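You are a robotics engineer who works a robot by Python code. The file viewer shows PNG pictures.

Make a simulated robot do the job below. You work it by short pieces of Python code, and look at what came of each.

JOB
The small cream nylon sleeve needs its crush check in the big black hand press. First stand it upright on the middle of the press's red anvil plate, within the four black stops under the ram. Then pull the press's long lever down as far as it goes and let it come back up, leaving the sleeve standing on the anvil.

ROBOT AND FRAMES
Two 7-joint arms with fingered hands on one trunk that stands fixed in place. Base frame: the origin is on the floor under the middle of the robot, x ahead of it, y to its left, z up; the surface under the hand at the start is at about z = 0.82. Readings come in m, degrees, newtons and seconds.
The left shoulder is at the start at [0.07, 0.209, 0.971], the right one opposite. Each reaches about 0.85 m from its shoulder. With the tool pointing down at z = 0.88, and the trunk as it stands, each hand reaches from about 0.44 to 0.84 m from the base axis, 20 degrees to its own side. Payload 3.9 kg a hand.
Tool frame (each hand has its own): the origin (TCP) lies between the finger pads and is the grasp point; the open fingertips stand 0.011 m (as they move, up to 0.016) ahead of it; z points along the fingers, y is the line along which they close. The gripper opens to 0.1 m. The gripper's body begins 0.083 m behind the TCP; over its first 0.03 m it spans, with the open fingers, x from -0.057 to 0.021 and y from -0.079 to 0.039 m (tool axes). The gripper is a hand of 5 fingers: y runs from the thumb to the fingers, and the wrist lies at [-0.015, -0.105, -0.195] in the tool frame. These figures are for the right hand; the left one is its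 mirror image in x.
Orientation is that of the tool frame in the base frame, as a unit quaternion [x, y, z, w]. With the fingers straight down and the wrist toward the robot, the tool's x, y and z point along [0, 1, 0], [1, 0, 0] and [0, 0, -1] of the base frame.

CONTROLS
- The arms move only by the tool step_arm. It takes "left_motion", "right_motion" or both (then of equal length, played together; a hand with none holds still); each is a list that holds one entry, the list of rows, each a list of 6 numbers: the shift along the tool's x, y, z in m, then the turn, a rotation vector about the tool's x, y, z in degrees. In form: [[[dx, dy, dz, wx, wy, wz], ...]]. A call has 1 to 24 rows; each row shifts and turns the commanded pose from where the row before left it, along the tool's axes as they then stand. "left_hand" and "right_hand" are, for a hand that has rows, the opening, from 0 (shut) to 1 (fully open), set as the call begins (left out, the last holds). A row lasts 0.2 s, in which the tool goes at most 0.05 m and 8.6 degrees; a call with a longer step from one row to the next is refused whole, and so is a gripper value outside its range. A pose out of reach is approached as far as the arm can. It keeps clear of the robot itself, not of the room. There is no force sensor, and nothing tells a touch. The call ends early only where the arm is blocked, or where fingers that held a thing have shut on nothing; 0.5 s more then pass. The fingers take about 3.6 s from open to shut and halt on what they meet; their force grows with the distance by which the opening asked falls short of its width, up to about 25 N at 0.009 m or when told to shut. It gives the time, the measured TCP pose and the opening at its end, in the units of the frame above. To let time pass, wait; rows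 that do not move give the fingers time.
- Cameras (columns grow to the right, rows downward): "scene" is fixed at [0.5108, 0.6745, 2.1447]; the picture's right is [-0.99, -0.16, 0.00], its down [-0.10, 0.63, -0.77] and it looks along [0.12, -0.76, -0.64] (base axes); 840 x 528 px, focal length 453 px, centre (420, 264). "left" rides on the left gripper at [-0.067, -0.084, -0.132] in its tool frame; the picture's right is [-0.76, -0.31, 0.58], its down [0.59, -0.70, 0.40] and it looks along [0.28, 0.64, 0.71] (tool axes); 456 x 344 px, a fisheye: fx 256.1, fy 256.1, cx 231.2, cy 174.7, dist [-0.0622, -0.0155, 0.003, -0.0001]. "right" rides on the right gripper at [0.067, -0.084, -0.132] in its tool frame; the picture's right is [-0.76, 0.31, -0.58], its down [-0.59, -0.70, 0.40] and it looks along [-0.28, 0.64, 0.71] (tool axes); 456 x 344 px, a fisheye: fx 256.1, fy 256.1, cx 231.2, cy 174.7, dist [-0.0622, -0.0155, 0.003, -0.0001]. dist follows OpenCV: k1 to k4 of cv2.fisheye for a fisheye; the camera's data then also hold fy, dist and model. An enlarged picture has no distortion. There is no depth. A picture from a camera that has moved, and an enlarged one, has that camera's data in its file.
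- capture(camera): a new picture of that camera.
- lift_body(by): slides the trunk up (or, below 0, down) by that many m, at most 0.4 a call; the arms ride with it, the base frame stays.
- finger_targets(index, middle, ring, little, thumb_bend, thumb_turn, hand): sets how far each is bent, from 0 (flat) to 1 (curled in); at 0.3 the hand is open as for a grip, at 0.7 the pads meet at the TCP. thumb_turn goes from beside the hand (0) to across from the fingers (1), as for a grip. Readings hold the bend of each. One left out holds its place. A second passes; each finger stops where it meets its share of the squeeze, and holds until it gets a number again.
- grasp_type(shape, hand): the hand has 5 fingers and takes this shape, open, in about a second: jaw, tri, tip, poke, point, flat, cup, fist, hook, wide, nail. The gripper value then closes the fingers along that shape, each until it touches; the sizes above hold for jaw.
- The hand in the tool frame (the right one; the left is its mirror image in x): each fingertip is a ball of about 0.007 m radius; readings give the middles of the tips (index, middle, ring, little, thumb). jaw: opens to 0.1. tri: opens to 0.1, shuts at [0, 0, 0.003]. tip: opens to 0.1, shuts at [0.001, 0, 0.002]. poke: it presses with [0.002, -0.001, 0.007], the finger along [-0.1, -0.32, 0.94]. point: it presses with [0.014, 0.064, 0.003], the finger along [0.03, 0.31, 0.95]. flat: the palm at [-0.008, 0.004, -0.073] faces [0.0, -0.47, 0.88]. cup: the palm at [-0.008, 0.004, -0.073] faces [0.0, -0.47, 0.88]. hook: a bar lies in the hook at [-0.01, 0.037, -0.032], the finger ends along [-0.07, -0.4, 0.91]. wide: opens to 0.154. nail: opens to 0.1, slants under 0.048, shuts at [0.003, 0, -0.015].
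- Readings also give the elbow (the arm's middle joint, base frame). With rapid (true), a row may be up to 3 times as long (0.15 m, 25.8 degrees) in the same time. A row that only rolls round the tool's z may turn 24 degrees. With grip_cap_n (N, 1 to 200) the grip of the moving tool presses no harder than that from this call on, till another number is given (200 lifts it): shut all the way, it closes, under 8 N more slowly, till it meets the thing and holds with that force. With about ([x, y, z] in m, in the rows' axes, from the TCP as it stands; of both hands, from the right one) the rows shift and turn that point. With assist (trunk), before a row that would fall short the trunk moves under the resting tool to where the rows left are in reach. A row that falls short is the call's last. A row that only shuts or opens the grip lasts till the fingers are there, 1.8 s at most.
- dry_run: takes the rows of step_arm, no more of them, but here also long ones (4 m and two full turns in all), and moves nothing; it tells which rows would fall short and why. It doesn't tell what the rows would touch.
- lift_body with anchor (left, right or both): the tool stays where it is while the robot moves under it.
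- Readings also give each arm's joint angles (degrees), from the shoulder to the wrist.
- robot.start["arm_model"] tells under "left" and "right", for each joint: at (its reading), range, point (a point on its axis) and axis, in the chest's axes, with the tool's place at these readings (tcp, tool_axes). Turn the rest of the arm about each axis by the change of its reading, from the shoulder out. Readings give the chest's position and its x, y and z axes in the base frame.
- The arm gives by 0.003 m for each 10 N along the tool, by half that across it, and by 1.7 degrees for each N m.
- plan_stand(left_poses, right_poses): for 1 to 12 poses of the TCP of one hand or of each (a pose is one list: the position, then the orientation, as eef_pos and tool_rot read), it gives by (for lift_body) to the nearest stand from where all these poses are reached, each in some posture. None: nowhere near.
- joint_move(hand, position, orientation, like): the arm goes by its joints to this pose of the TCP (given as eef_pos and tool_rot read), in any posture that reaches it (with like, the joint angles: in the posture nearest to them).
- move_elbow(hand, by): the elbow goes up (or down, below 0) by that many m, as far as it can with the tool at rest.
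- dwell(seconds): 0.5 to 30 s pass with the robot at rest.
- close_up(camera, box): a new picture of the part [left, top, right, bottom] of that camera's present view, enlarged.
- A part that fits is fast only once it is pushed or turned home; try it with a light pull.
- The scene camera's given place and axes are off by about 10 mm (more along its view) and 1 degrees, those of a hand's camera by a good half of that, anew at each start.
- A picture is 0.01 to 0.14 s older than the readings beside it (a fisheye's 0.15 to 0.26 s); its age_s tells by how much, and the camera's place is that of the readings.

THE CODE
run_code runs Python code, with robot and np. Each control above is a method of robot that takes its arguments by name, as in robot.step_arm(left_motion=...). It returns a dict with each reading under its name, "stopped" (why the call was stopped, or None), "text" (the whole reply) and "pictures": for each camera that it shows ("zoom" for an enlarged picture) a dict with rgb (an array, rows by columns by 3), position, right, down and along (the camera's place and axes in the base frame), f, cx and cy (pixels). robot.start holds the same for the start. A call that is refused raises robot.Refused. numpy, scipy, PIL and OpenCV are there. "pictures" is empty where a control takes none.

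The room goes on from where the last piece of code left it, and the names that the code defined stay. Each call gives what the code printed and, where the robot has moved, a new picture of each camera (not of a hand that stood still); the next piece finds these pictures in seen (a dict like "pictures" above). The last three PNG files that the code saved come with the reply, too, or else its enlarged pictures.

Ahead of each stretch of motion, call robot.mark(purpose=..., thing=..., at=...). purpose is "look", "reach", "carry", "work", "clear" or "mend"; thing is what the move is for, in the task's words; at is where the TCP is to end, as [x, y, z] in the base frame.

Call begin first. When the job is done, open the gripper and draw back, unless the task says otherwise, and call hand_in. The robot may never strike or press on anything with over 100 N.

Request:
begin()

```text
The code runs in /workdir/runs/start0.
t: 0.0
left_eef_pos: [0.528, 0.2091, 1.2932]
left_tool_rot: [0.707, 0.707, 0.0, 0.001]
left_finger_gap: 0.0999
left_shape: jaw
left_bend: [0.3, 0.3, 0.3, 0.3, 0.3, 0.98]
left_fingertips: [[-0.0065, 0.055, -0.0002], [0.0114, 0.0559, 0.0046], [0.0276, 0.0586, -0.0002], [0.0425, 0.0542, -0.0211], [0.0001, -0.0577, 0.0032]]
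left_joint angles: [155.8, 7.3, 30.1, 21.6, 13.6, -124.5, 47.3]
left_elbow: [0.2123, 0.2298, 1.2214]
right_eef_pos: [0.5275, -0.2086, 1.2923]
right_tool_rot: [0.707, 0.708, 0.0, 0.0]
right_finger_gap: 0.0999
right_shape: jaw
right_bend: [0.3, 0.3, 0.3, 0.3, 0.3, 0.98]
right_fingertips: [[0.0061, 0.0545, -0.0001], [-0.0114, 0.0578, 0.0047], [-0.0279, 0.0569, -0.0003], [-0.0436, 0.053, -0.0208], [0.0004, -0.0591, 0.0029]]
right_joint angles: [155.9, 7.3, 30.1, 21.8, 13.5, -124.4, 47.3]
right_elbow: [0.2145, -0.2328, 1.2261]
trunk travel left (down, up): [-0.613, 0.227]
chest position: [-0.0001, -0.0011, 0.9711]
chest axes: [[1.0, 0.0, 0.0], [0.0, 1.0, 0.0], [0.0, 0.0, 1.0]]
at 0 s; pictures: scene, right, left
```

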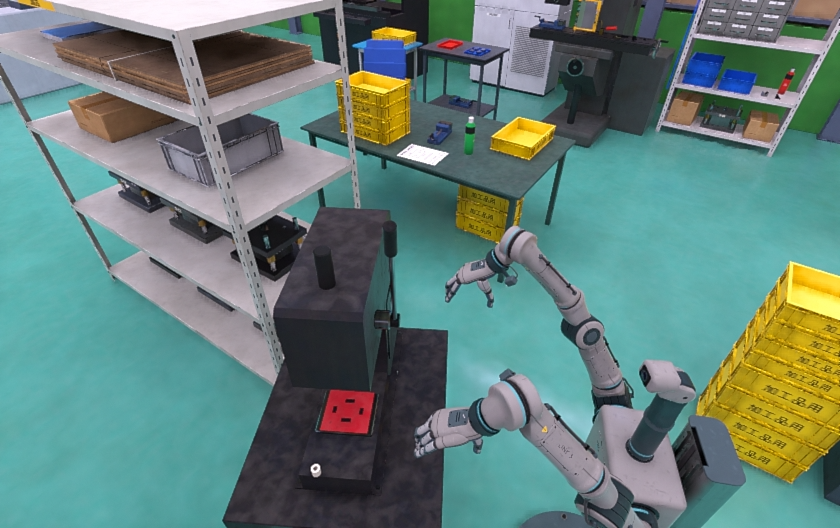

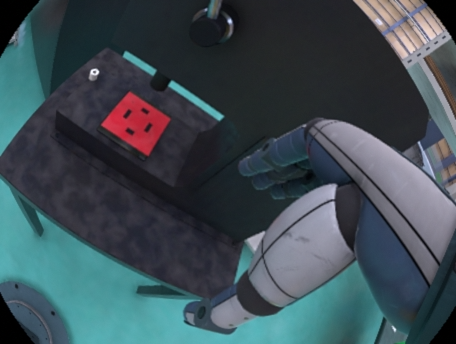

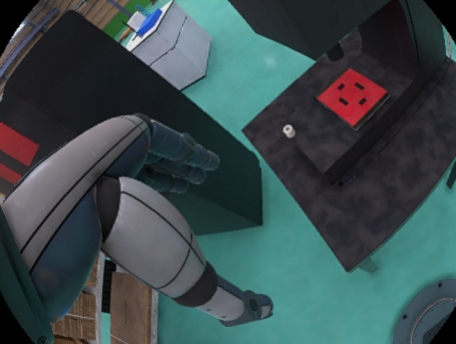

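```python
print(robot.start.keys())
for k,v in robot.start['pictures'].items():
    print(k,{a:b for a,b in v.items() if a!='rgb'})
print(robot.start['arm_model'])
from PIL import Image
Z={}
def zoom(name,cam,box):
    r=robot.close_up(camera=cam,box=box)
    p=r['pictures']['zoom']; Z[name]=p
    Image.fromarray(p['rgb']).save(name+'.png')
    print(name,p['rgb'].shape,{a:b for a,b in p.items() if a!='rgb'})
    return p
zoom('s1','scene',[240,190,480,520]);
zoom('s2','scene',[280,375,400,495]);
zoom('s3','scene',[330,210,450,390]);
```

```text
dict_keys(['stopped', 'text', 't', 'left_eef_pos', 'left_tool_rot', 'left_finger_gap', 'left_shape', 'left_bend', 'left_fingertips', 'left_joint angles', 'left_elbow', 'right_eef_pos', 'right_tool_rot', 'right_finger_gap', 'right_shape', 'right_bend', 'right_fingertips', 'right_joint angles', 'right_elbow', 'trunk travel left (down, up)', 'chest position', 'chest axes', 'pictures', 'arm_model'])
scene {'position': array([0.5108, 0.6745, 2.1447]), 'right': array([-0.9873, -0.1591,  0.    ]), 'down': array([-0.1016,  0.6307, -0.7694]), 'along': array([ 0.1224, -0.7596, -0.6388]), 'f': 453.3, 'cx': 420.0, 'cy': 264.0, 'age_s': 0.101}
right {'position': array([ 0.4432, -0.1423,  1.4245]), 'right': array([ 0.3075, -0.7564,  0.5773]), 'down': array([-0.7023, -0.5897, -0.3987]), 'along': array([ 0.6421, -0.2828, -0.7126]), 'f': 256.1, 'cx': 231.2, 'cy': 174.7, 'fy': 256.1, 'dist': array([-0.0622, -0.0155,  0.003 , -0.0001]), 'model': 'fisheye', 'age_s': 0.211}
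left {'position': array([0.4417, 0.1425, 1.4254]), 'right': array([-0.3041, -0.7576, -0.5775]), 'down': array([-0.7028,  0.5877, -0.4009]), 'along': array([ 0.6432,  0.2839, -0.7111]), 'f': 256.1, 'cx': 231.2, 'cy': 174.7, 'fy': 256.1, 'dist': array([-0.0622, -0.0155,  0.003 , -0.0001]), 'model': 'fisheye', 'age_s': 0.219}
{'left': {'at': [155.75, 7.29, 30.08, 21.56, 13.56, -124.55, 47.34], 'range': [[-66.0, 170.0], [-23.0, 147.0], [-147.0, 147.0], [2.0, 144.0], [-164.0, 164.0], [-164.0, 164.0], [-172.0, 172.0]], 'point': [[0.07, 0.1395, 0.0], [0.07, 0.2087, 0.0], [0.1052, 0.2197, 0.0782], [0.2115, 0.2305, 0.2518], [0.2666, 0.2387, 0.3487], [0.422, 0.2238, 0.5164], [0.4551, 0.2239, 0.4725]], 'axis': [[0.0, -1.0, 0.0], [-0.9118, 0.0, 0.4107], [-0.4073, -0.1269, -0.9044], [0.412, 0.8583, -0.3059], [-0.6783, 0.0647, -0.7319], [-0.8096, -0.5868, 0.0151], [-0.6028, -0.0002, 0.7979]], 'slides': [False, False, False, False, False, False, False], 'tcp': [0.5274, 0.2089, 0.3216], 'tool_axes': [[-0.0001, 1.0, 0.0002], [1.0, 0.0001, 0.0013], [0.0013, 0.0002, -1.0]]}, 'right': {'at': [155.86, 7.34, 30.08, 21.8, 13.54, -124.44, 47.31], 'range': [[-66.0, 170.0], [-23.0, 147.0], [-147.0, 147.0], [2.0, 144.0], [-164.0, 164.0], [-164.0, 164.0], [-172.0, 172.0]], 'point': [[0.07, -0.1395, 0.0], [0.07, -0.2087, 0.0], [0.105, -0.2198, 0.0782], [0.2111, -0.2308, 0.252], [0.2663, -0.2388, 0.3489], [0.422, -0.2236, 0.5162], [0.4551, -0.2236, 0.4723]], 'axis': [[0.0, -1.0, 0.0], [0.9125, 0.0, -0.409], [0.4057, -0.1277, 0.9051], [-0.4121, 0.8583, 0.3058], [0.6796, 0.066, 0.7306], [0.81, -0.5863, -0.0158], [0.6023, 0.0005, -0.7983]], 'slides': [False, False, False, False, False, False, False], 'tcp': [0.5273, -0.2086, 0.3213], 'tool_axes': [[-0.0011, 1.0, -0.0002], [1.0, 0.0011, 0.0006], [0.0006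, -0.0002, -1.0]]}}
s1 (528, 840, 3) {'position': array([0.5108, 0.6745, 2.1447]), 'right': array([-0.9873, -0.1591,  0.    ]), 'down': array([-0.1016,  0.6307, -0.7694]), 'along': array([ 0.1224, -0.7596, -0.6388]), 'f': 725.2, 'cx': 516.0, 'cy': 118.4, 'age_s': 0.101}
s2 (528, 840, 3) {'position': array([0.5108, 0.6745, 2.1447]), 'right': array([-0.9873, -0.1591,  0.    ]), 'down': array([-0.1016,  0.6307, -0.7694]), 'along': array([ 0.1224, -0.7596, -0.6388]), 'f': 1994.4, 'cx': 772.0, 'cy': -488.4, 'age_s': 0.101}
s3 (528, 840, 3) {'position': array([0.5108, 0.6745, 2.1447]), 'right': array([-0.9873, -0.1591,  0.    ]), 'down': array([-0.1016,  0.6307, -0.7694]), 'along': array([ 0.1224, -0.7596, -0.6388]), 'f': 1329.6, 'cx': 508.0, 'cy': 158.4, 'age_s': 0.101}
at 0 s; pictures: s1.png, s2.png, s3.png
```

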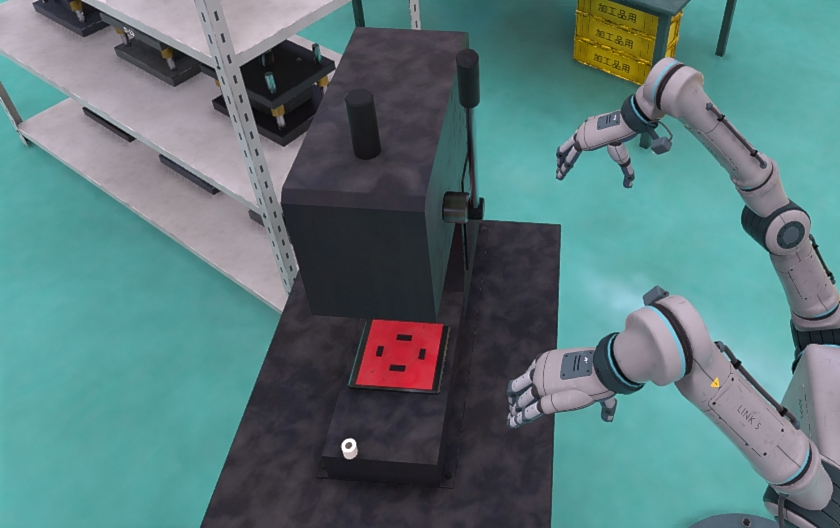

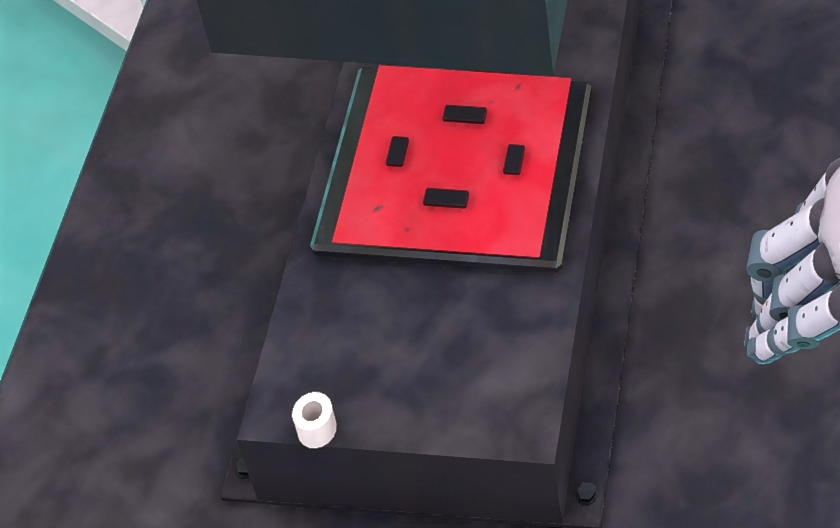

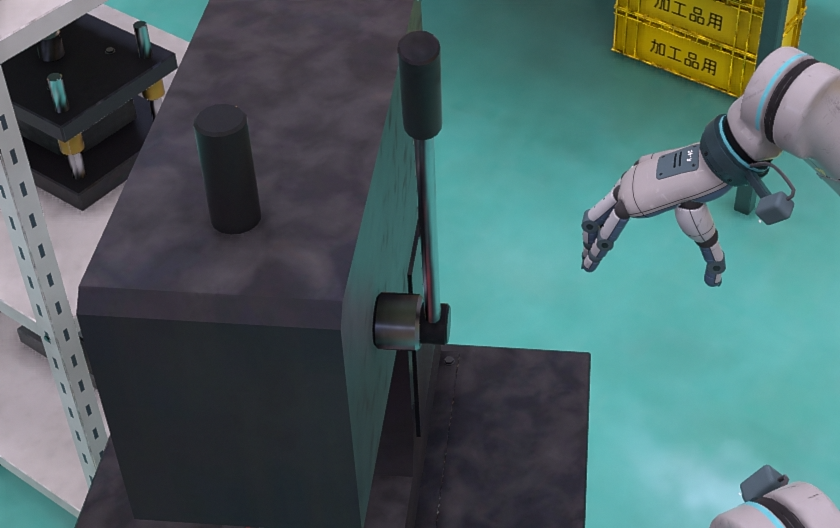

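```python
zoom('l1','left',[260,20,420,180]);
zoom('r1','right',[60,40,220,200]);
zoom('r2','right',[130,0,290,110]);
```

```text
l1 (456, 456, 3) {'position': array([0.4417, 0.1425, 1.4254]), 'right': array([-0.3041, -0.7576, -0.5775]), 'down': array([-0.7028,  0.5877, -0.4009]), 'along': array([ 0.6432,  0.2839, -0.7111]), 'f': 380.9, 'cx': -43.3, 'cy': 427.1, 'age_s': 0.219}
r1 (456, 456, 3) {'position': array([ 0.4432, -0.1423,  1.4245]), 'right': array([ 0.3075, -0.7564,  0.5773]), 'down': array([-0.7023, -0.5897, -0.3987]), 'along': array([ 0.6421, -0.2828, -0.7126]), 'f': 476.8, 'cx': 476.7, 'cy': 386.1, 'age_s': 0.211}
r2 (456, 456, 3) {'position': array([ 0.4432, -0.1423,  1.4245]), 'right': array([ 0.3075, -0.7564,  0.5773]), 'down': array([-0.7023, -0.5897, -0.3987]), 'along': array([ 0.6421, -0.2828, -0.7126]), 'f': 540.5, 'cx': 295.4, 'cy': 553.3, 'age_s': 0.211}
at 0 s; pictures: l1.png, r1.png, r2.png
```

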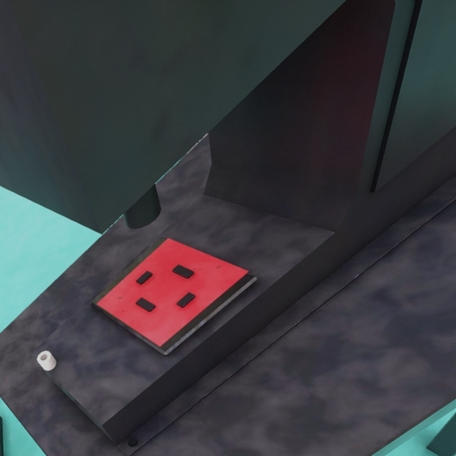

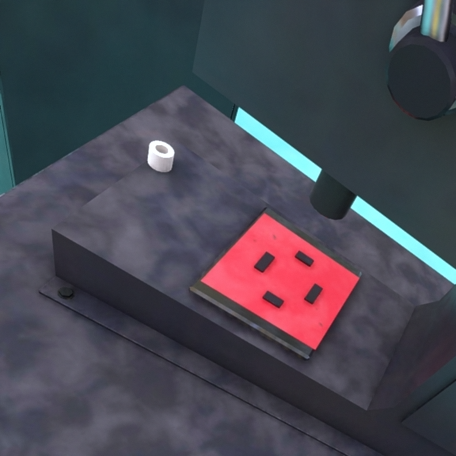

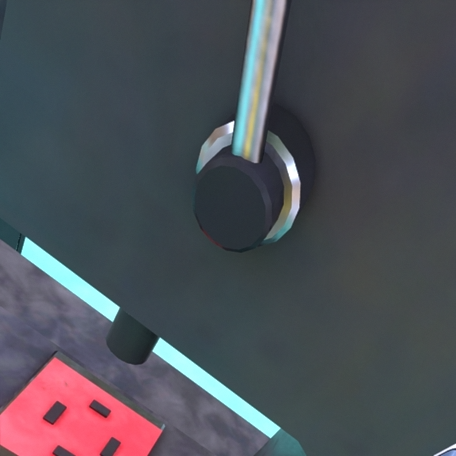

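```python
def zoom(name,cam,box,up=1):
    r=robot.close_up(camera=cam,box=box)
    p=dict(r['pictures']['zoom'])
    if up!=1:
        im=Image.fromarray(p['rgb']); im=im.resize((im.width*up,im.height*up),Image.BICUBIC)
        p['rgb']=np.array(im); p['f']*=up; p['cx']*=up; p['cy']*=up
    Z[name]=p
    Image.fromarray(p['rgb']).save(name+'.png')
    print(name,p['rgb'].shape,p['f'],p['cx'],p['cy'])
    return p
zoom('l2','left',[275,35,395,155],2);
zoom('r3','right',[80,60,180,160],2);
zoom('s4','scene',[285,385,385,485]);
```

```text
l2 (912, 912, 3) 1183.6 -205.6 978.2
r3 (912, 912, 3) 1587.2 1234.8 970.4
s4 (528, 840, 3) 2393.2 868.8 -638.9
at 0 s; pictures: l2.png, r3.png, s4.png
```

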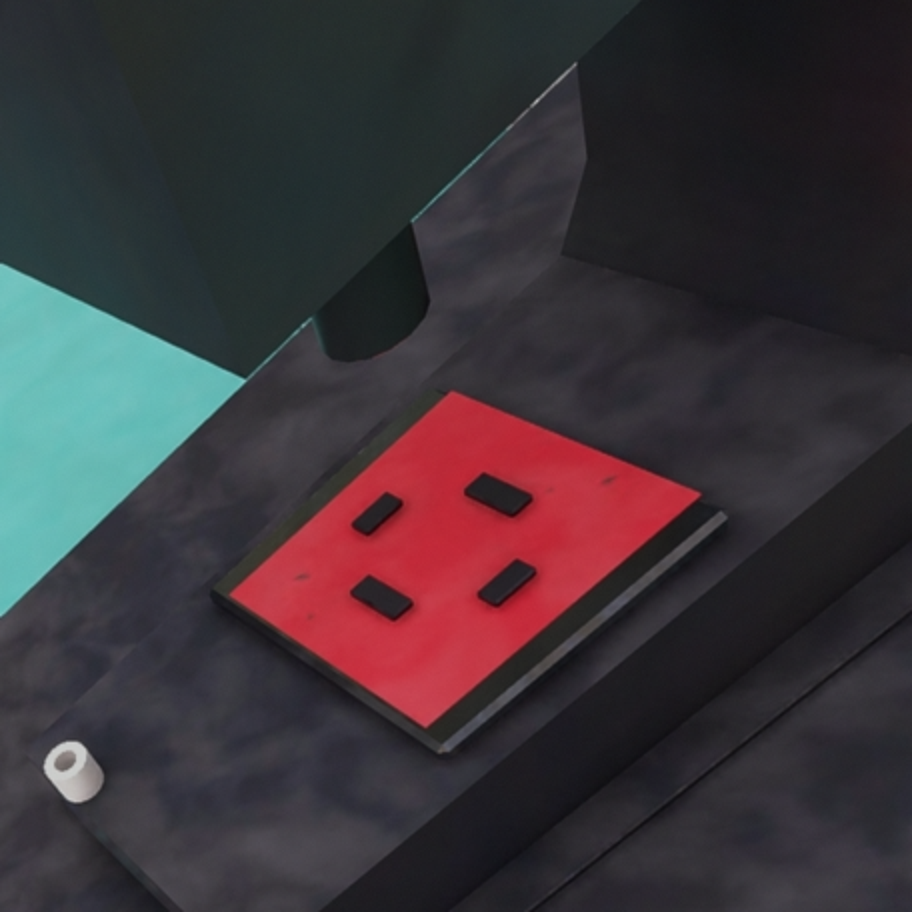

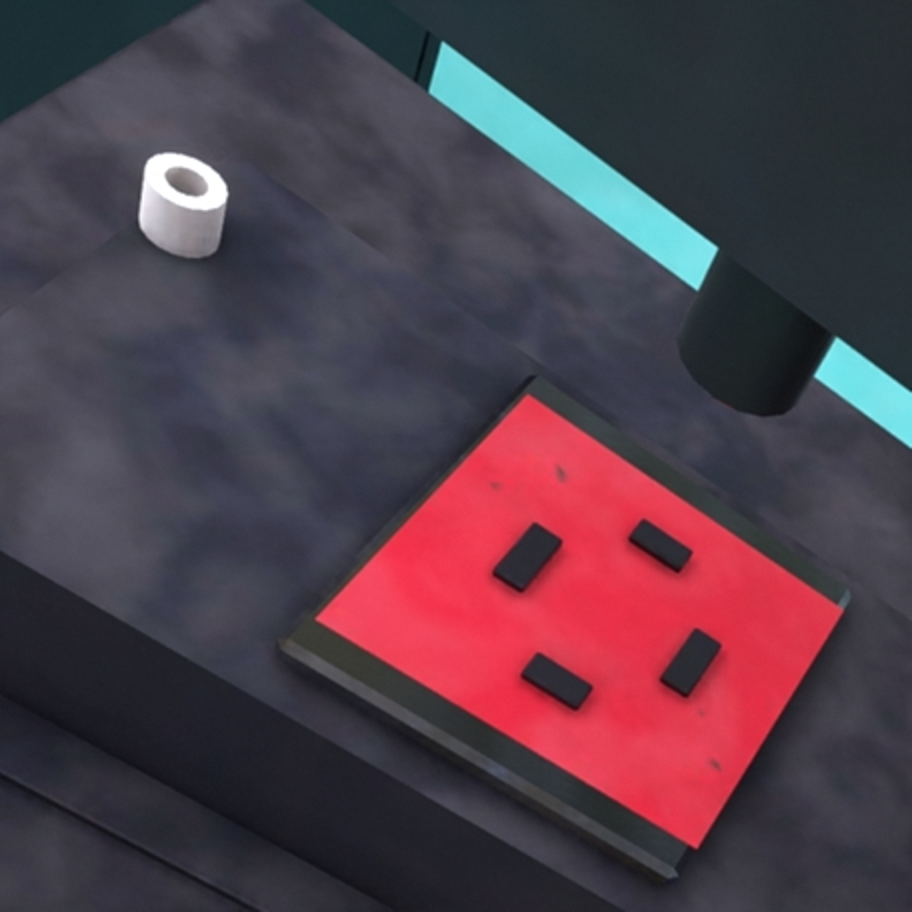

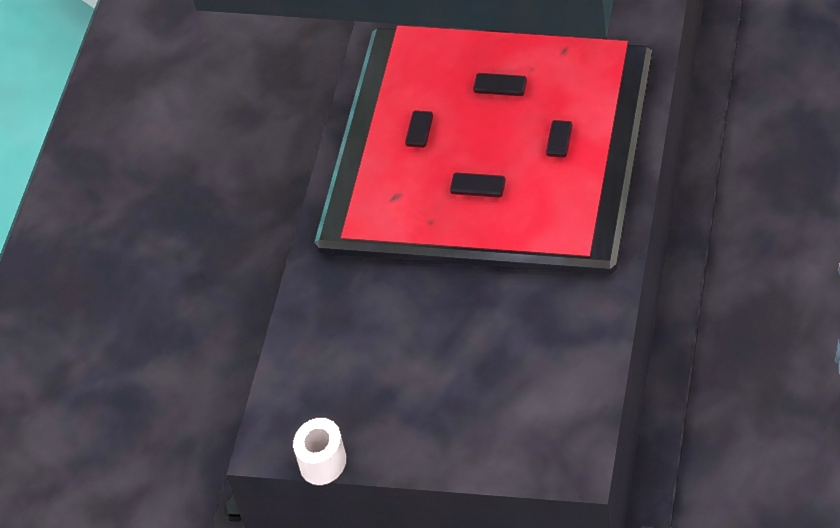

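```python
from scipy.spatial.transform import Rotation as Rot
from scipy.optimize import least_squares
np.set_printoptions(precision=4,suppress=True,linewidth=150)
import cv2
def ray(p,u,v):
    if p.get('model')=='fisheye':
        K=np.array([[p['f'],0,p['cx']],[0,p['fy'],p['cy']],[0,0,1]])
        x,y=cv2.fisheye.undistortPoints(np.array([[[u,v]]],float),K,np.array(p['dist']))[0,0]
    else: x,y=(u-p['cx'])/p['f'],(v-p['cy'])/p['f']
    d=p['right']*x+p['down']*y+p['along']; return np.array(p['position']),d/np.linalg.norm(d)
def proj(p,X):
    d=np.array(X)-p['position']; x,y,z=d@p['right'],d@p['down'],d@p['along']
    if p.get('model')=='fisheye':
        r=np.hypot(x,y); th=np.arctan2(r,z);k=p['dist']; td=th*(1+k[0]*th**2+k[1]*th**4+k[2]*th**6+k[3]*th**8)
        return np.array([p['cx']+p['f']*td*x/r,p['cy']+p['f']*td*y/r])
    return np.array([p['cx']+p['f']*x/z,p['cy']+p['f']*y/z])
def tri(obs,ZZ=None):
    ZZ=ZZ or Z
    A=np.zeros((3,3));b=np.zeros(3);rs=[]
    for n,(u,v) in obs.items():
        o,d=ray(ZZ[n],u,v);M=np.eye(3)-np.outer(d,d);A+=M;b+=M@o;rs.append((o,M))
    X=np.linalg.solve(A,b);return X,np.array([np.linalg.norm(M@(X-o)) for o,M in rs])
def onplane(p,u,v,val,ax=2):
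    o,d=ray(p,u,v);return o+d*(val-o[ax])/d[ax]
P={'A_near_left':{'l2':(427,728),'r3':(315,619),'s4':(589.5,256)},
'B_far_left':{'l2':(229,596),'r3':(528,393),'s4':(341,238)},
'C_far_right':{'l2':(452,391),'r3':(842,607),'s4':(397,26)},
'D_near_right':{'l2':(702,494),'r3':(697,849),'s4':(627.5,41)},
'st_left':{'l2':(381,596),'r3':(527,555),'s4':(477.5,183)},
'st_far':{'l2':(377,512),'r3':(660,544),'s4':(419,127.5)},
'st_right':{'l2':(498,493),'r3':(691,661),'s4':(500,82.5)},
'st_near':{'l2':(507,581),'r3':(557,679),'s4':(559,137)},
'sleeve_top':{'l2':(65,761),'r3':(186,181.5),'s4':(317,440)},
}
for k,o in P.items(): print(k,*tri(o), tri({a:o[a] for a in ('l2','r3')})[0])
```

```text
A_near_left [0.7741 0.0093 0.9222] [0.0055 0.0055 0.0012] [0.7768 0.0099 0.9179]
B_far_left [0.912  0.0235 0.9251] [0.0068 0.0063 0.0023] [0.9206 0.025  0.9157]
C_far_right [ 0.9245 -0.1145  0.927 ] [0.0073 0.0062 0.0015] [ 0.9323 -0.1157  0.9196]
D_near_right [ 0.7876 -0.1301  0.9229] [0.0069 0.0054 0.0016] [ 0.7916 -0.1312  0.9184]
st_left [ 0.8463 -0.0203  0.9279] [0.0066 0.0064 0.0016] [ 0.8511 -0.0198  0.9218]
st_far [ 0.8897 -0.0489  0.9286] [0.0072 0.0066 0.0015] [ 0.896  -0.0489  0.9218]
st_right [ 0.8525 -0.0859  0.928 ] [0.007  0.0062 0.0014] [ 0.858  -0.0864  0.9218]
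st_near [ 0.8092 -0.0572  0.9272] [0.0064 0.0058 0.0011] [ 0.8129 -0.0573  0.9226]
sleeve_top [0.8823 0.1401 0.9357] [0.0064 0.007  0.0035] [0.8896 0.1441 0.926 ]
at 0 s; pictures: none, as the robot has not moved
```

```python
from PIL import ImageDraw
S=robot.start
def pose(r,h): return np.array(r[h+'_eef_pos']),Rot.from_quat(r[h+'_tool_rot'])
def tips(r,h):
    p,R=pose(r,h);return p+R.apply(np.array(r[h+'_fingertips']))
def mark(name,pts,out=None,col=(255,255,0),gamma=1,r=3):
    p=Z[name];im=Image.fromarray((255*(p['rgb']/255.)**gamma).astype(np.uint8));d=ImageDraw.Draw(im)
    for X in pts:
        u,v=proj(p,X);d.ellipse([u-r,v-r,u+r,v+r],outline=col)
    im.save((out or name)+'.png')
zoom('s5','scene',[400,390,500,478]);mark('s5',tips(S,'left'))
zoom('s6','scene',[430,240,530,328]);mark('s6',tips(S,'right'))
zoom('s7','scene',[255,200,425,400]);mark('s7',[],gamma=0.6)
```

```text
s5 (528, 840, 3) 2719.6 240.0 -756.0
s6 (528, 840, 3) 2719.6 60.0 144.0
s7 (528, 840, 3) 1196.6 631.2 169.0
at 0 s; pictures: s5.png, s6.png, s7.png
```

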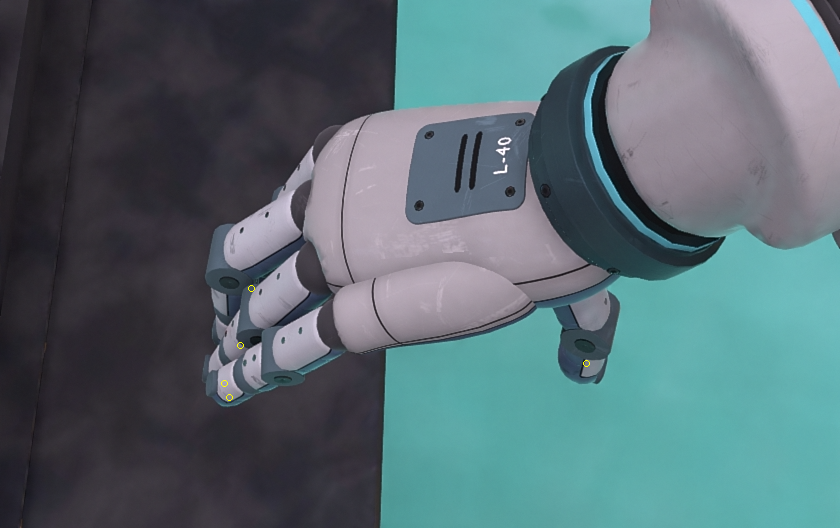

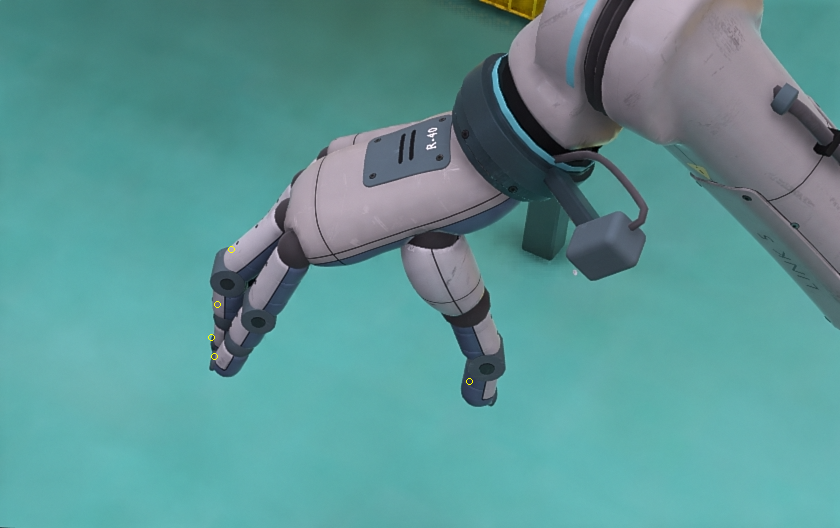

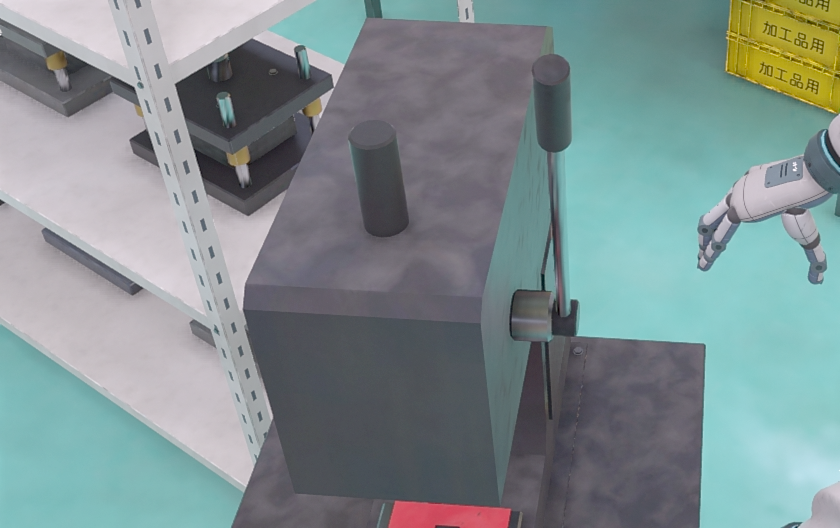

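```python
zoom('l3','left',[130,120,330,340],2);mark('l3',tips(S,'left'),gamma=0.6)
zoom('r4','right',[150,120,350,340],2);mark('r4',tips(S,'right'),gamma=0.6)
zoom('r5','right',[60,0,340,260],2);mark('r5',[],gamma=0.55)
```

```text
l3 (912, 912, 3) 831.2 462.0 193.2
r4 (912, 912, 3) 800.0 360.4 191.0
r5 (912, 912, 3) 509.0 606.8 653.0
at 0 s; pictures: l3.png, r4.png, r5.png
```

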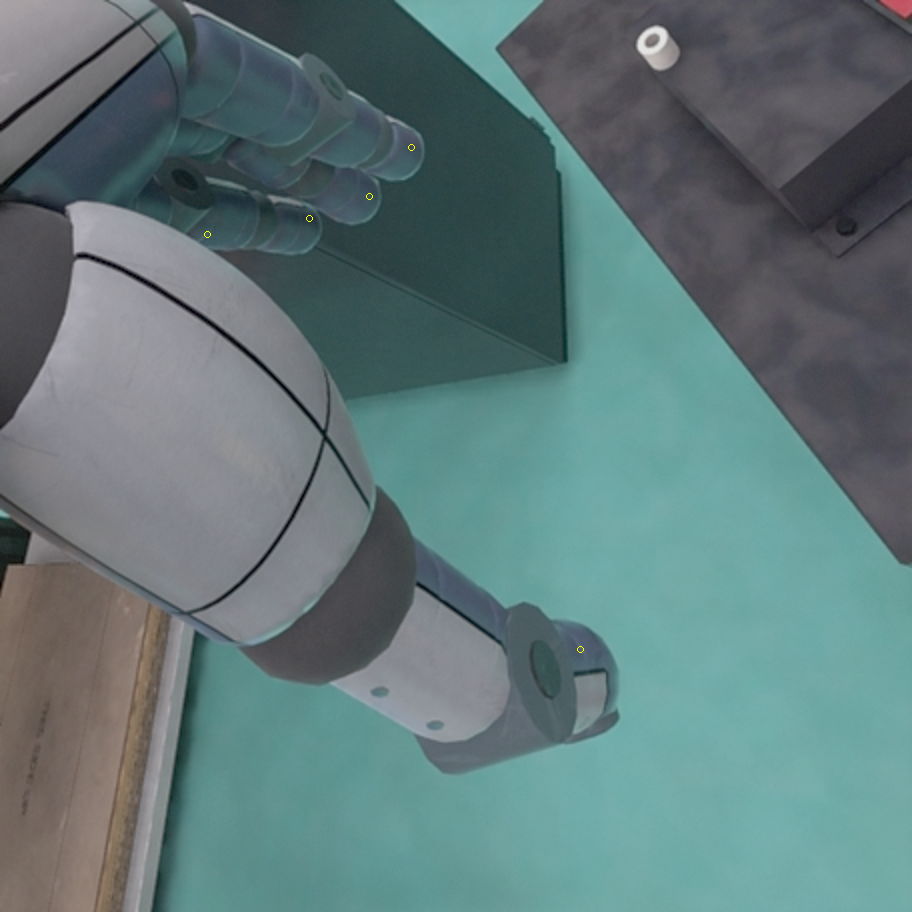

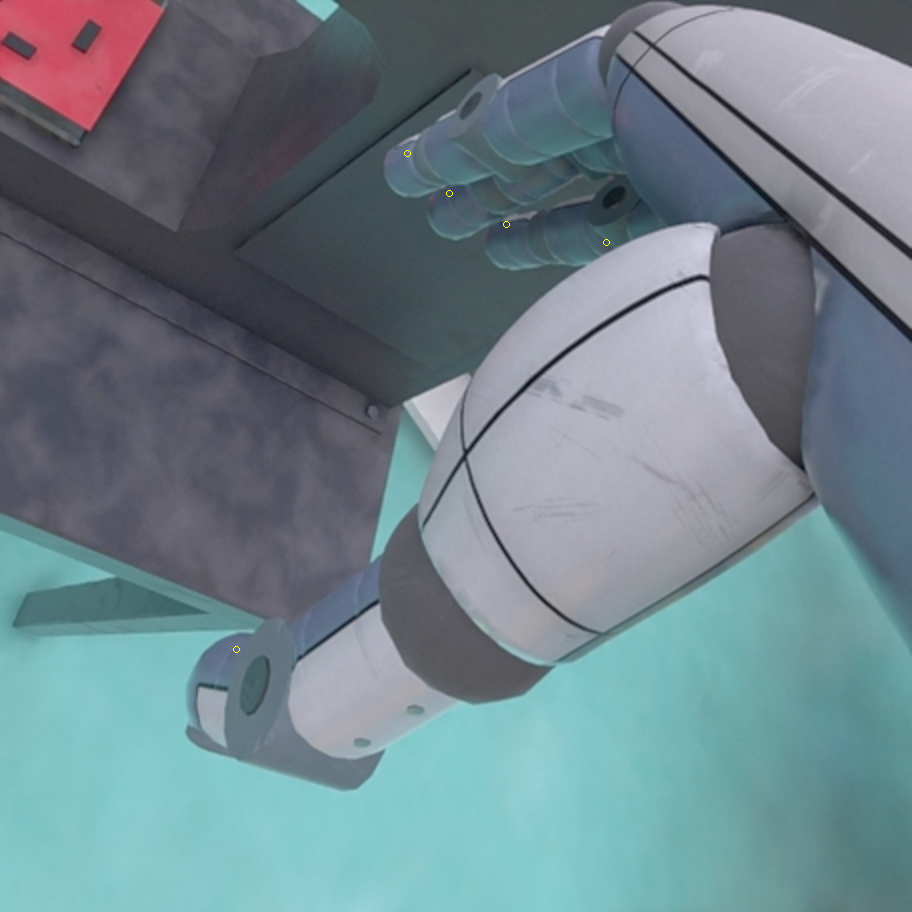

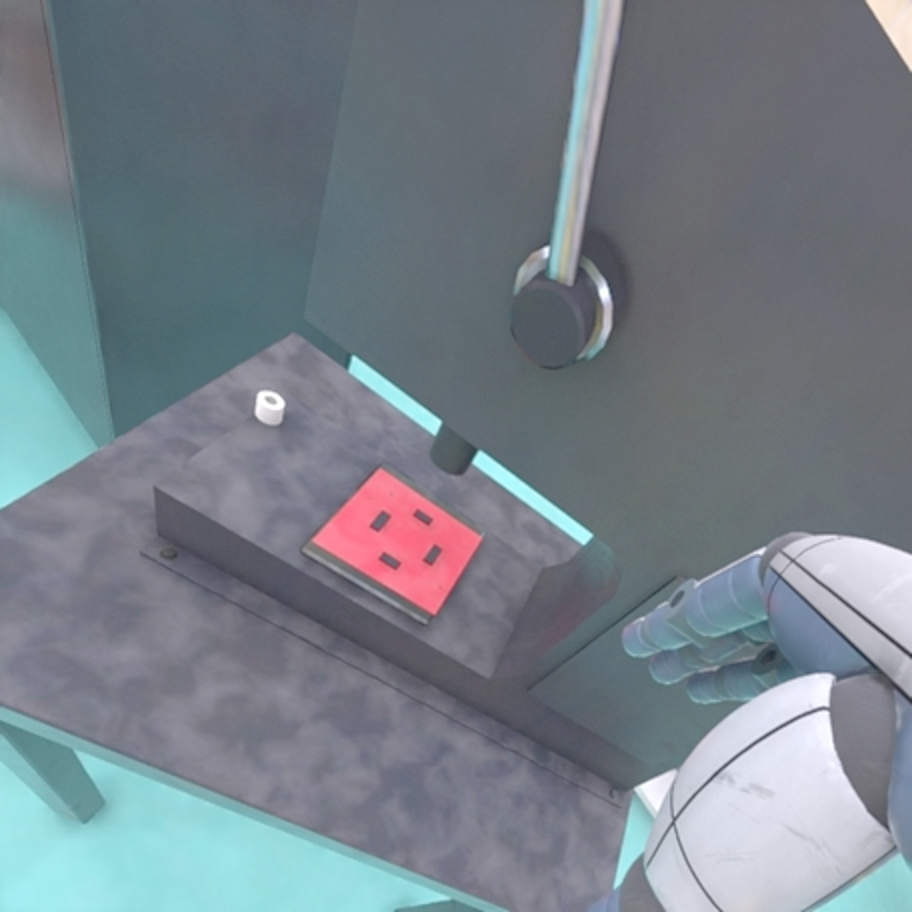

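```python
CAM={}
def camof(n): return {'s':'scene','l':'left','r':'right'}[n[0]]
P.update({'tab_fl':{'l3':(497,48),'r5':(295,333)},
'base_nl':{'l3':(779,190),'r5':(155,487),'s4':(608,503)},
'bolt_nl':{'l3':(846,226),'r5':(169,552),'s2':(586,491)},
'bolt_nr':{'r4':(373,411),'s3':(449,359)},
'head_fl':{'l2':(246,378),'s2':(212,52)},
'head_nl':{'r5':(304,318),'s2':(554,75)},
'col_n':{'r4':(178,231),'l1':(334,231)},
})
TL,TR=tips(S,'left'),tips(S,'right')
KN=[('l3',TL[0],(396,151),7),('l3',TL[1],(353,196),7),('l3',TL[2],(295,227),7),('l3',TL[4],(573,665),12),
('r4',TR[0],(412,170),7),('r4',TR[1],(455,213),7),('r4',TR[2],(511,244),7),('r4',TR[4],(232,677),12),
('s6',TR[4],(479,391),4),('s6',TR[0],(225,363),4),('s5',TL[4],(581,364),5)]
def corr(p,c):
    q=dict(p);B=np.array([p['right'],p['down'],p['along']]).T
    q['position']=np.array(p['position'])+B@c[:3];B2=B@Rot.from_rotvec(c[3:]).as_matrix()
    q['right'],q['down'],q['along']=B2.T;return q
idx={'scene':0,'left':1,'right':2}
def BA(verbose=True):
    global C,X3,ZC
    names=list(P);x0=np.concatenate([np.zeros(18)]+[tri(P[k])[0] for k in names])
    def res(x):
        c=x[:18].reshape(3,6);X=dict(zip(names,x[18:].reshape(-1,3)));r=[]
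        zc={n:corr(Z[n],c[idx[camof(n)]]) for n in Z}
        for k in names:
            for n,uv in P[k].items(): r+=list((proj(zc[n],X[k])-uv)/max(1.2,Z[n]['f']*0.0012))
        for n,Xk,uv,s in KN: r+=list((proj(zc[n],Xk)-uv)/s)
        r+=list(c[0]/[.007,.007,.012,.012,.012,.012]);r+=list(c[1]/([.004]*3+[.007]*3));r+=list(c[2]/([.004]*3+[.007]*3))
        zs=np.array([X[k][2] for k in names[:4]]);r+=list((zs-zs.mean())/.0004)
        r+=[(X['bolt_nl'][2]-X['bolt_nr'][2])/.001,(X['head_fl'][2]-X['head_nl'][2])/.002]
        return np.array(r)
    s=least_squares(res,x0,loss='soft_l1',x_scale=0.01)
    C=s.x[:18].reshape(3,6);X3=dict(zip(names,s.x[18:].reshape(-1,3)))
    ZC={n:corr(Z[n],C[idx[camof(n)]]) for n in Z}
    sd=np.sqrt(np.diag(np.linalg.inv(s.jac.T@s.jac)))[18:].reshape(-1,3)
    if verbose:
        print(s.cost);print(C)
        for k,e in zip(names,sd): print(k,X3[k],e,np.round([np.linalg.norm(proj(ZC[n],X3[k])-uv) for n,uv in P[k].items()],1))
BA()
```

```text
142.2899338171832
[[-0.0014  0.0062 -0.0043  0.0063 -0.0038 -0.0164]
 [ 0.0032 -0.0012  0.0022 -0.002   0.0006  0.0071]
 [-0.0006 -0.0031  0.0004  0.0092 -0.0009  0.0044]]
A_near_left [0.7707 0.0124 0.9301] [0.0028 0.0016 0.0042] [0.4 0.4 1.3]
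B_far_left [0.909  0.0267 0.9302] [0.0038 0.0019 0.0042] [0.5 1.1 1.3]
C_far_right [ 0.9229 -0.1108  0.9302] [0.0039 0.0023 0.0042] [1.  1.9 1.2]
D_near_right [ 0.785  -0.1252  0.9301] [0.0029 0.0021 0.0042] [0.7 1.5 0.7]
st_left [ 0.843  -0.0167  0.9341] [0.0034 0.0018 0.0043] [0.5 0.8 0.7]
st_far [ 0.8865 -0.0452  0.9341] [0.0037 0.002  0.0045] [0.7 0.9 1.1]
st_right [ 0.8498 -0.0818  0.9336] [0.0034 0.002  0.0043] [0.4 0.6 0.2]
st_near [ 0.8061 -0.0534  0.934 ] [0.0031 0.0018 0.0042] [0.3 0.3 0.9]
sleeve_top [0.8785 0.1423 0.9414] [0.0037 0.0019 0.0044] [0.3 0.3 0.2]
tab_fl [1.1103 0.2728 0.8296] [0.0093 0.004  0.0088] [0.3 0.4]
base_nl [0.7294 0.1367 0.9152] [0.003  0.0017 0.0045] [0.9 0.5 2.2]
bolt_nl [0.718  0.1164 0.841 ] [0.0031 0.0019 0.0053] [0.3 0.3 0.2]
bolt_nr [ 0.7767 -0.4641  0.8411] [0.0039 0.005  0.0054] [0.2 0.5]
head_fl [ 0.9555 -0.0368  0.9961] [0.3629 0.1252 0.3019] [ 1.6 82.1]
head_nl [0.7398 0.0387 1.1758] [0.0022 0.0015 0.0024] [0.5 1.1]
col_n [ 0.7684 -0.2192  0.9144] [0.0035 0.0026 0.0053] [0.4 0.8]
at 0 s; pictures: none, as the robot has not moved
```

```python
del P['head_fl'];P['head_nl']['l2']=(246,378)
def BA(verbose=True):
    global C,X3,ZC
    names=list(P);x0=np.concatenate([np.zeros(18)]+[tri(P[k])[0] for k in names])
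    used=set(n for k in P for n in P[k])|set(k[0] for k in KN)
    def res(x):
        c=x[:18].reshape(3,6);X=dict(zip(names,x[18:].reshape(-1,3)));r=[]
        zc={n:corr(Z[n],c[idx[camof(n)]]) for n in used}
        for k in names:
            for n,uv in P[k].items(): r+=list((proj(zc[n],X[k])-uv)/max(1.2,Z[n]['f']*0.0015))
        for n,Xk,uv,s in KN: r+=list((proj(zc[n],Xk)-uv)/s)
        r+=list(c[0]/[.007,.007,.012,.012,.012,.012]);r+=list(c[1]/([.004]*3+[.007]*3));r+=list(c[2]/([.004]*3+[.007]*3))
        zs=np.array([X[k][2] for k in names[:4]]);r+=list((zs-zs.mean())/.0004)
        r+=[(X['bolt_nl'][2]-X['bolt_nr'][2])/.001,(X['base_nl'][2]-X['col_n'][2])/.001]
        return np.array(r)
    s=least_squares(res,x0,loss='soft_l1',x_scale=0.01)
    C=s.x[:18].reshape(3,6);X3=dict(zip(names,s.x[18:].reshape(-1,3)))
    ZC={n:corr(Z[n],C[idx[camof(n)]]) for n in Z}
    sd=np.sqrt(np.diag(np.linalg.inv(s.jac.T@s.jac)))[18:].reshape(-1,3)
    if verbose:
        print(s.cost);print(C)
        for k,e in zip(names,sd): print(k,X3[k],e,np.round([np.linalg.norm(proj(ZC[n],X3[k])-uv) for n,uv in P[k].items()],1))
BA()
def zc(name,cam,box,up=1,gamma=1):
    zoom(name,cam,box,up);ZC[name]=corr(Z[name],C[idx[cam]])
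    if gamma!=1: mark(name,[],gamma=gamma)
zc('s8','scene',[345,212,435,300],1,0.6)
zc('s9','scene',[345,272,435,360],1,0.6)
zc('s10','scene',[270,425,360,513],2)
```

```text
6.860038079272485
[[-0.0003  0.0026 -0.0081  0.0039 -0.005  -0.016 ]
 [ 0.0026 -0.0017  0.0031 -0.0047  0.0026  0.0076]
 [-0.0006 -0.0032  0.0012  0.0071 -0.0003  0.0025]]
A_near_left [0.7723 0.012  0.9257] [0.0029 0.0016 0.0043] [0.4 0.4 1.1]
B_far_left [0.9113 0.0264 0.9257] [0.0038 0.0019 0.0044] [0.7 1.  0.6]
C_far_right [ 0.9254 -0.1119  0.9258] [0.0039 0.0024 0.0044] [0.9 1.8 0.8]
D_near_right [ 0.7868 -0.1265  0.9257] [0.0029 0.0021 0.0043] [0.5 1.2 0.7]
st_left [ 0.845  -0.0173  0.9297] [0.0035 0.0018 0.0045] [0.5 0.9 1. ]
st_far [ 0.8889 -0.0459  0.9296] [0.0038 0.002  0.0047] [0.6 0.9 0.9]
st_right [ 0.8519 -0.0827  0.9292] [0.0035 0.0021 0.0046] [0.3 0.6 0.4]
st_near [ 0.8079 -0.0541  0.9297] [0.0032 0.0018 0.0044] [0.3 0.4 0.9]
sleeve_top [0.8808 0.1427 0.9367] [0.0038 0.0019 0.0046] [0.4 0.6 0.7]
tab_fl [1.1149 0.2744 0.8224] [0.0096 0.004  0.0094] [0.3 0.4]
base_nl [0.7309 0.1371 0.9104] [0.0029 0.0017 0.0045] [0.8 0.4 3.1]
bolt_nl [0.7194 0.1166 0.8355] [0.0032 0.0018 0.0055] [0.3 0.2 0.6]
bolt_nr [ 0.7791 -0.4683  0.8355] [0.0039 0.0053 0.0056] [0.3 1. ]
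head_nl [0.7401 0.0381 1.1742] [0.0021 0.0012 0.0023] [0.5 0.6 0.6]
col_n [ 0.77   -0.2209  0.9104] [0.0032 0.0027 0.0046] [0.4 0.7]
s8 (528, 840, 3) 2719.6 600.0 312.0
s9 (528, 840, 3) 2719.6 600.0 -48.0
s10 (1056, 1680, 3) 5439.2 2100.0 -1932.0
at 0 s; pictures: s8.png, s9.png, s10.png
```

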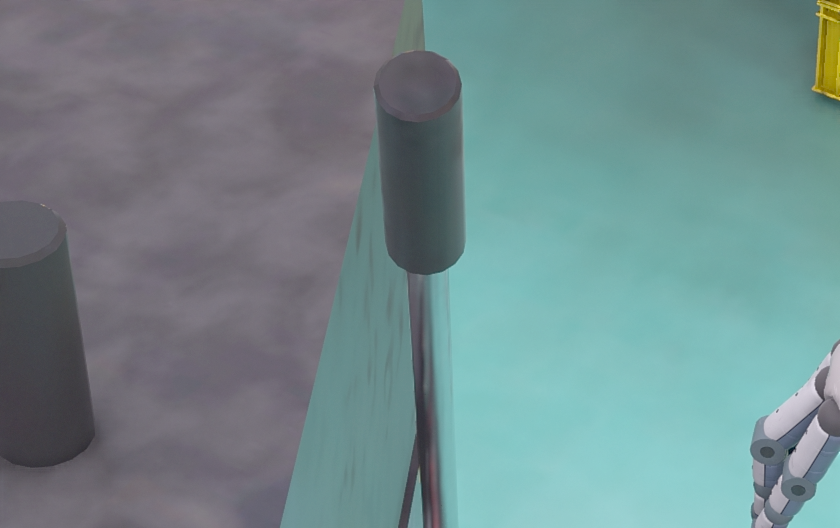

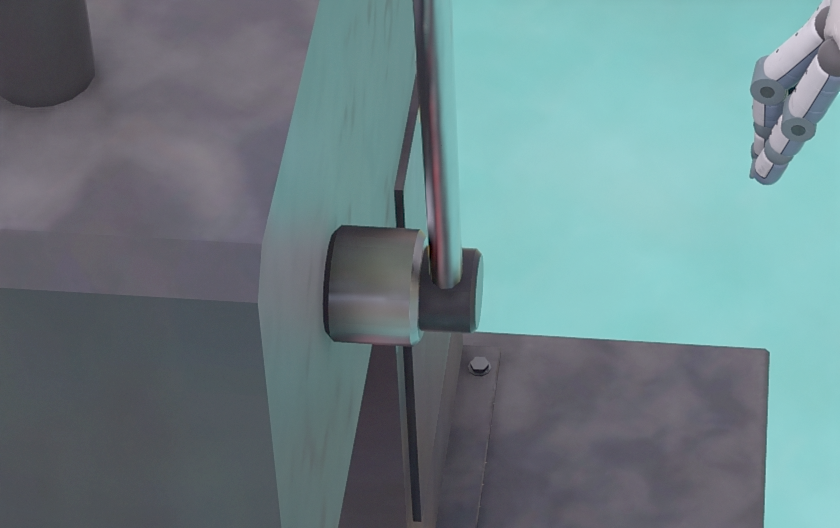

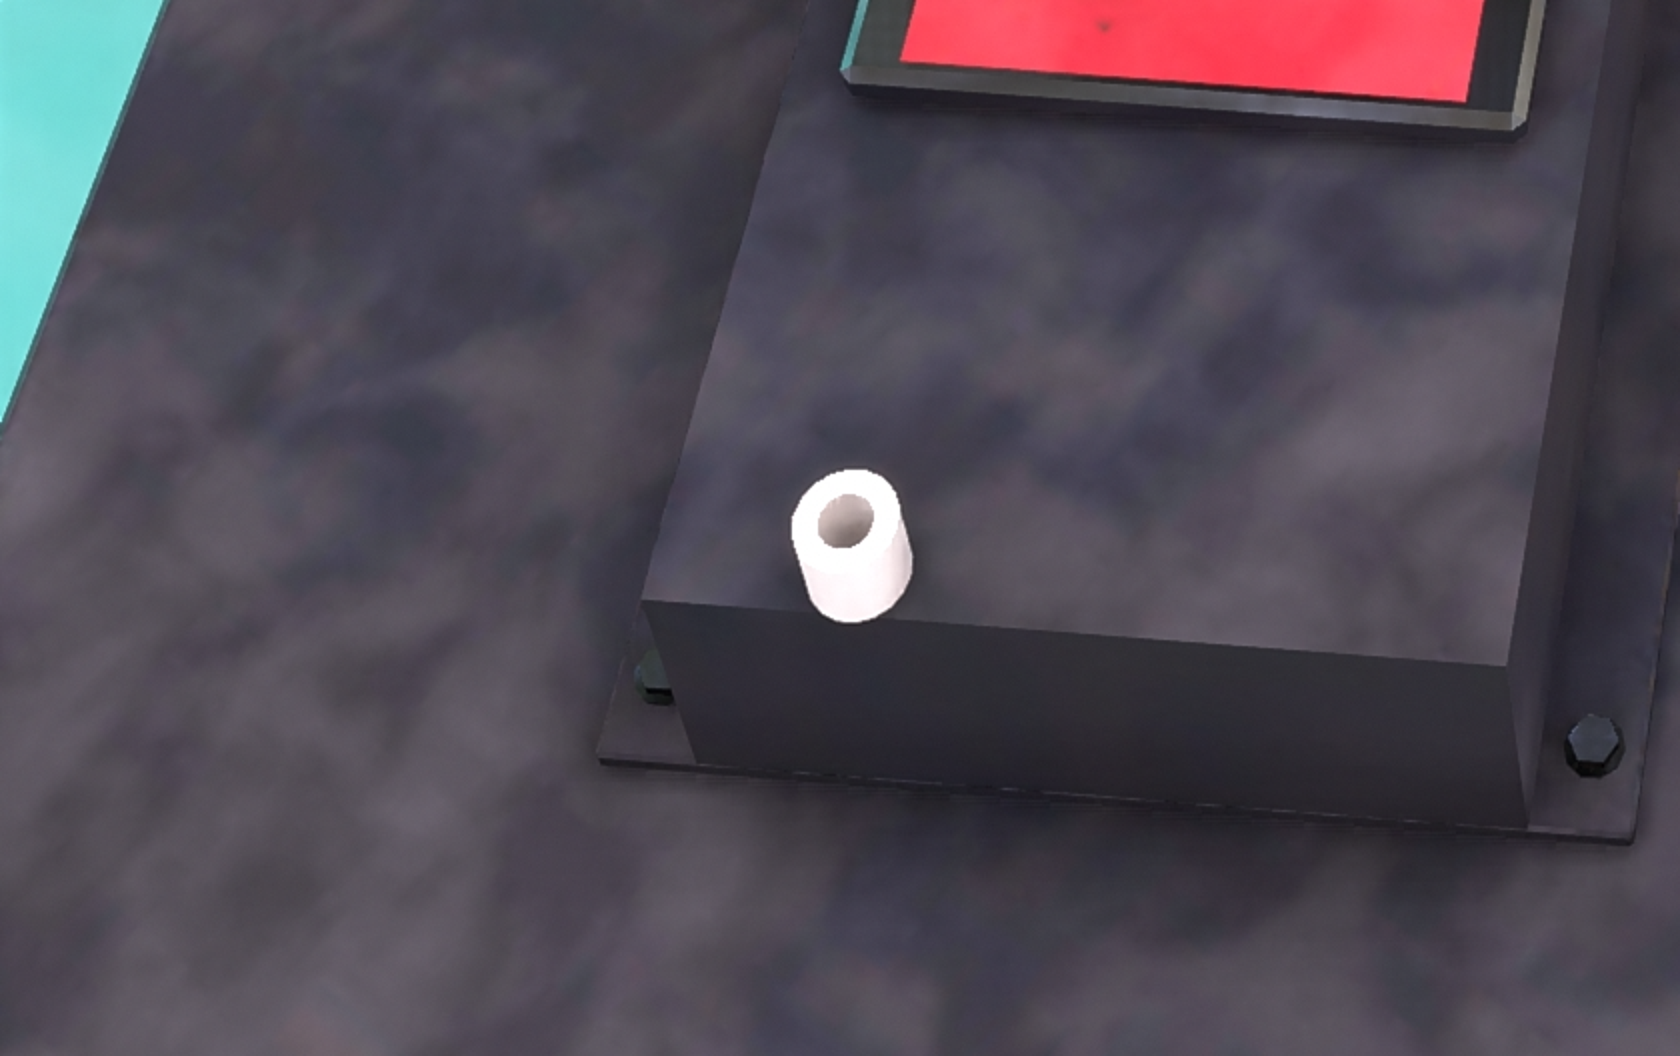

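```python
def frame():
    global O,U,V,yaw
    O=np.mean([X3[k] for k in list(P)[:4]],0)
    V=X3['bolt_nl']-X3['bolt_nr'];V[2]=0;V/=np.linalg.norm(V);U=np.array([V[1],-V[0],0]);yaw=np.degrees(np.arctan2(U[1],U[0]))
frame();print(O,U,V,yaw)
EZ=np.array([0,0,1.])
def pf(X): d=X-O;return np.array([d@U,d@V,X[2]])
def fp(u,v,z): return np.array([*(O+u*U+v*V)[:2],z])
def onU(p,a,b,u):
    o,d=ray(p,a,b);return o+d*(u-(o-O)@U)/(d@U)
for k in X3: print(k,pf(X3[k]))
zt=X3['sleeve_top'][2];zb=X3['base_nl'][2]
print('top',onplane(ZC['s10'],846,521,zt),np.linalg.norm(onplane(ZC['s10'],792,521,zt)-onplane(ZC['s10'],900,521,zt)))
print('bot',onplane(ZC['s10'],858,573,zb))
hub,e=tri({'r2':(230,208),'s9':(479,291)},ZC);print('hub end',hub,pf(hub),e)
rb,e=tri({'r2':(248,153),'s9':(447,278)},ZC);print('rod base',rb,pf(rb),e)
ul=pf(rb)[0]
for n,a,b in [('r2',268,0),('r5',604,0),('r5',584,140),('s9',436,0),('s8',418,84),('s8',425,243)]:
    print(n,pf(onU(ZC[n],a,b,ul)))
print('ram top',pf(onU(ZC['s7'],373,133,0)),pf(onU(ZC['s7'],385,216,0)))
print('ram bot',pf(onU(ZC['r3'],742,362,0)),pf(onU(ZC['l2'],376,315,0)))
print('head',pf(onU(ZC['s9'],260,302,-.098)),pf(onU(ZC['r5'],595,540,-.098)),pf(onU(ZC['r5'],355,0,-.098)))
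for a,b in [(447,331),(442,527)]: print('table',onplane(corr(S['pictures']['scene'],C[0]),a,b,.823))
```

```text
[ 0.849  -0.05    0.9257] [0.9948 0.1017 0.    ] [-0.1017  0.9948  0.    ] 5.834439669600715
A_near_left [-0.0699  0.0695  0.9257]
B_far_left [0.0698 0.0697 0.9257]
C_far_right [ 0.0698 -0.0693  0.9258]
D_near_right [-0.0696 -0.0698  0.9257]
st_left [-0.0006  0.0329  0.9297]
st_far [0.0401 0.     0.9296]
st_right [-0.0004 -0.0329  0.9292]
st_near [-0.0412  0.      0.9297]
sleeve_top [0.0512 0.1884 0.9367]
tab_fl [0.2975 0.2956 0.8224]
base_nl [-0.0984  0.1981  0.9104]
bolt_nl [-0.112   0.1789  0.8355]
bolt_nr [-0.112  -0.4091  0.8355]
head_nl [-0.0994  0.0987  1.1742]
col_n [-0.0959 -0.162   0.9104]
top [0.881  0.1426 0.9367] 0.024340105972214143
bot [0.8822 0.1419 0.9104]
hub end [ 0.6908 -0.0962  1.3038] [-0.162  -0.0299  1.3038] [0. 0.]
rod base [ 0.703  -0.0885  1.3194] [-0.1492 -0.0235  1.3194] [0.0014 0.0014]
r2 [-0.1492 -0.0062  1.3631]
r5 [-0.1492  0.0044  1.3927]
r5 [-0.1492 -0.0084  1.362 ]
s9 [-0.1492 -0.0249  1.4693]
s8 [-0.1492 -0.0071  1.61  ]
s8 [-0.1492 -0.0085  1.5391]
ram top [-0.     -0.0003  1.5417] [0.     0.0035 1.4534]
ram bot [ 0.     -0.0004  1.064 ] [-0.     -0.0017  1.0642]
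head [-0.098   0.0944  1.4236] [-0.098  -0.1332  1.1704] [-0.098   0.1011  1.3238]
table [ 0.6015 -0.5183  0.823 ]
table [0.5247 0.1846 0.823 ]
at 0 s; pictures: none, as the robot has not moved
```

```python
def lev(x,s): return fp(x[0],x[1]+s*np.sin(x[3]),x[2]+s*np.cos(x[3]))
obsL=[('r2',248,153),('r2',270,0),('r5',604,0),('r5',584,140),('s9',447,278),('s9',436,0),('s8',425,243),('s8',418,84)]
def f(x):
    r=[]
    for i,(n,a,b) in enumerate(obsL): r+=list((proj(ZC[n],lev(x,x[5+i]))-(a,b))/ZC[n]['f']*1000)
    for n,uv in {'r2':(230,208),'s9':(479,291)}.items(): r+=list((proj(ZC[n],fp(x[4],x[1],x[2]))-uv)/ZC[n]['f']*1000)
    return r
s=least_squares(f,[-.149,-.03,1.304,.36,-.162,.02,.06,.1,.06,.02,.15,.25,.33]);print(s.x,np.degrees(s.x[3]),s.fun)
LV=s.x
top=lev(LV,LV[-1]);print(top,lev(LV,LV[-2]))
d=(top-ZC['s8']['position'])@ZC['s8']['along'];print('handle dia',88*d/2719.6, 'rod',44*((lev(LV,.2)-ZC['s8']['position'])@ZC['s8']['along'])/2719.6)
zc('l4','left',[200,0,456,120],2,.6)
zc('r6','right',[170,0,270,60],2,.6)
```

```text
[-0.1604 -0.0309  1.3064  0.354  -0.1665  0.019   0.0638  0.0938  0.0618  0.011   0.2465  0.3228  0.4103] 20.28291063411069 [-6.1124 -1.0427  1.2576  0.2145  3.9078  0.6666 -3.5029 -0.5975  9.892  -1.3891 -0.2181  0.0306 -2.1759  0.3055 -7.7028  1.0816  3.289   0.657
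  3.92   -2.0025]
[0.6781 0.0444 1.6913] [0.6811 0.0143 1.6092]
handle dia 0.025802135857985024 rod 0.01583848577073703
l4 (912, 912, 3) 396.8 60.6 850.6
r6 (912, 912, 3) 1816.8 562.4 1702.6
at 0 s; pictures: l4.png, r6.png
```

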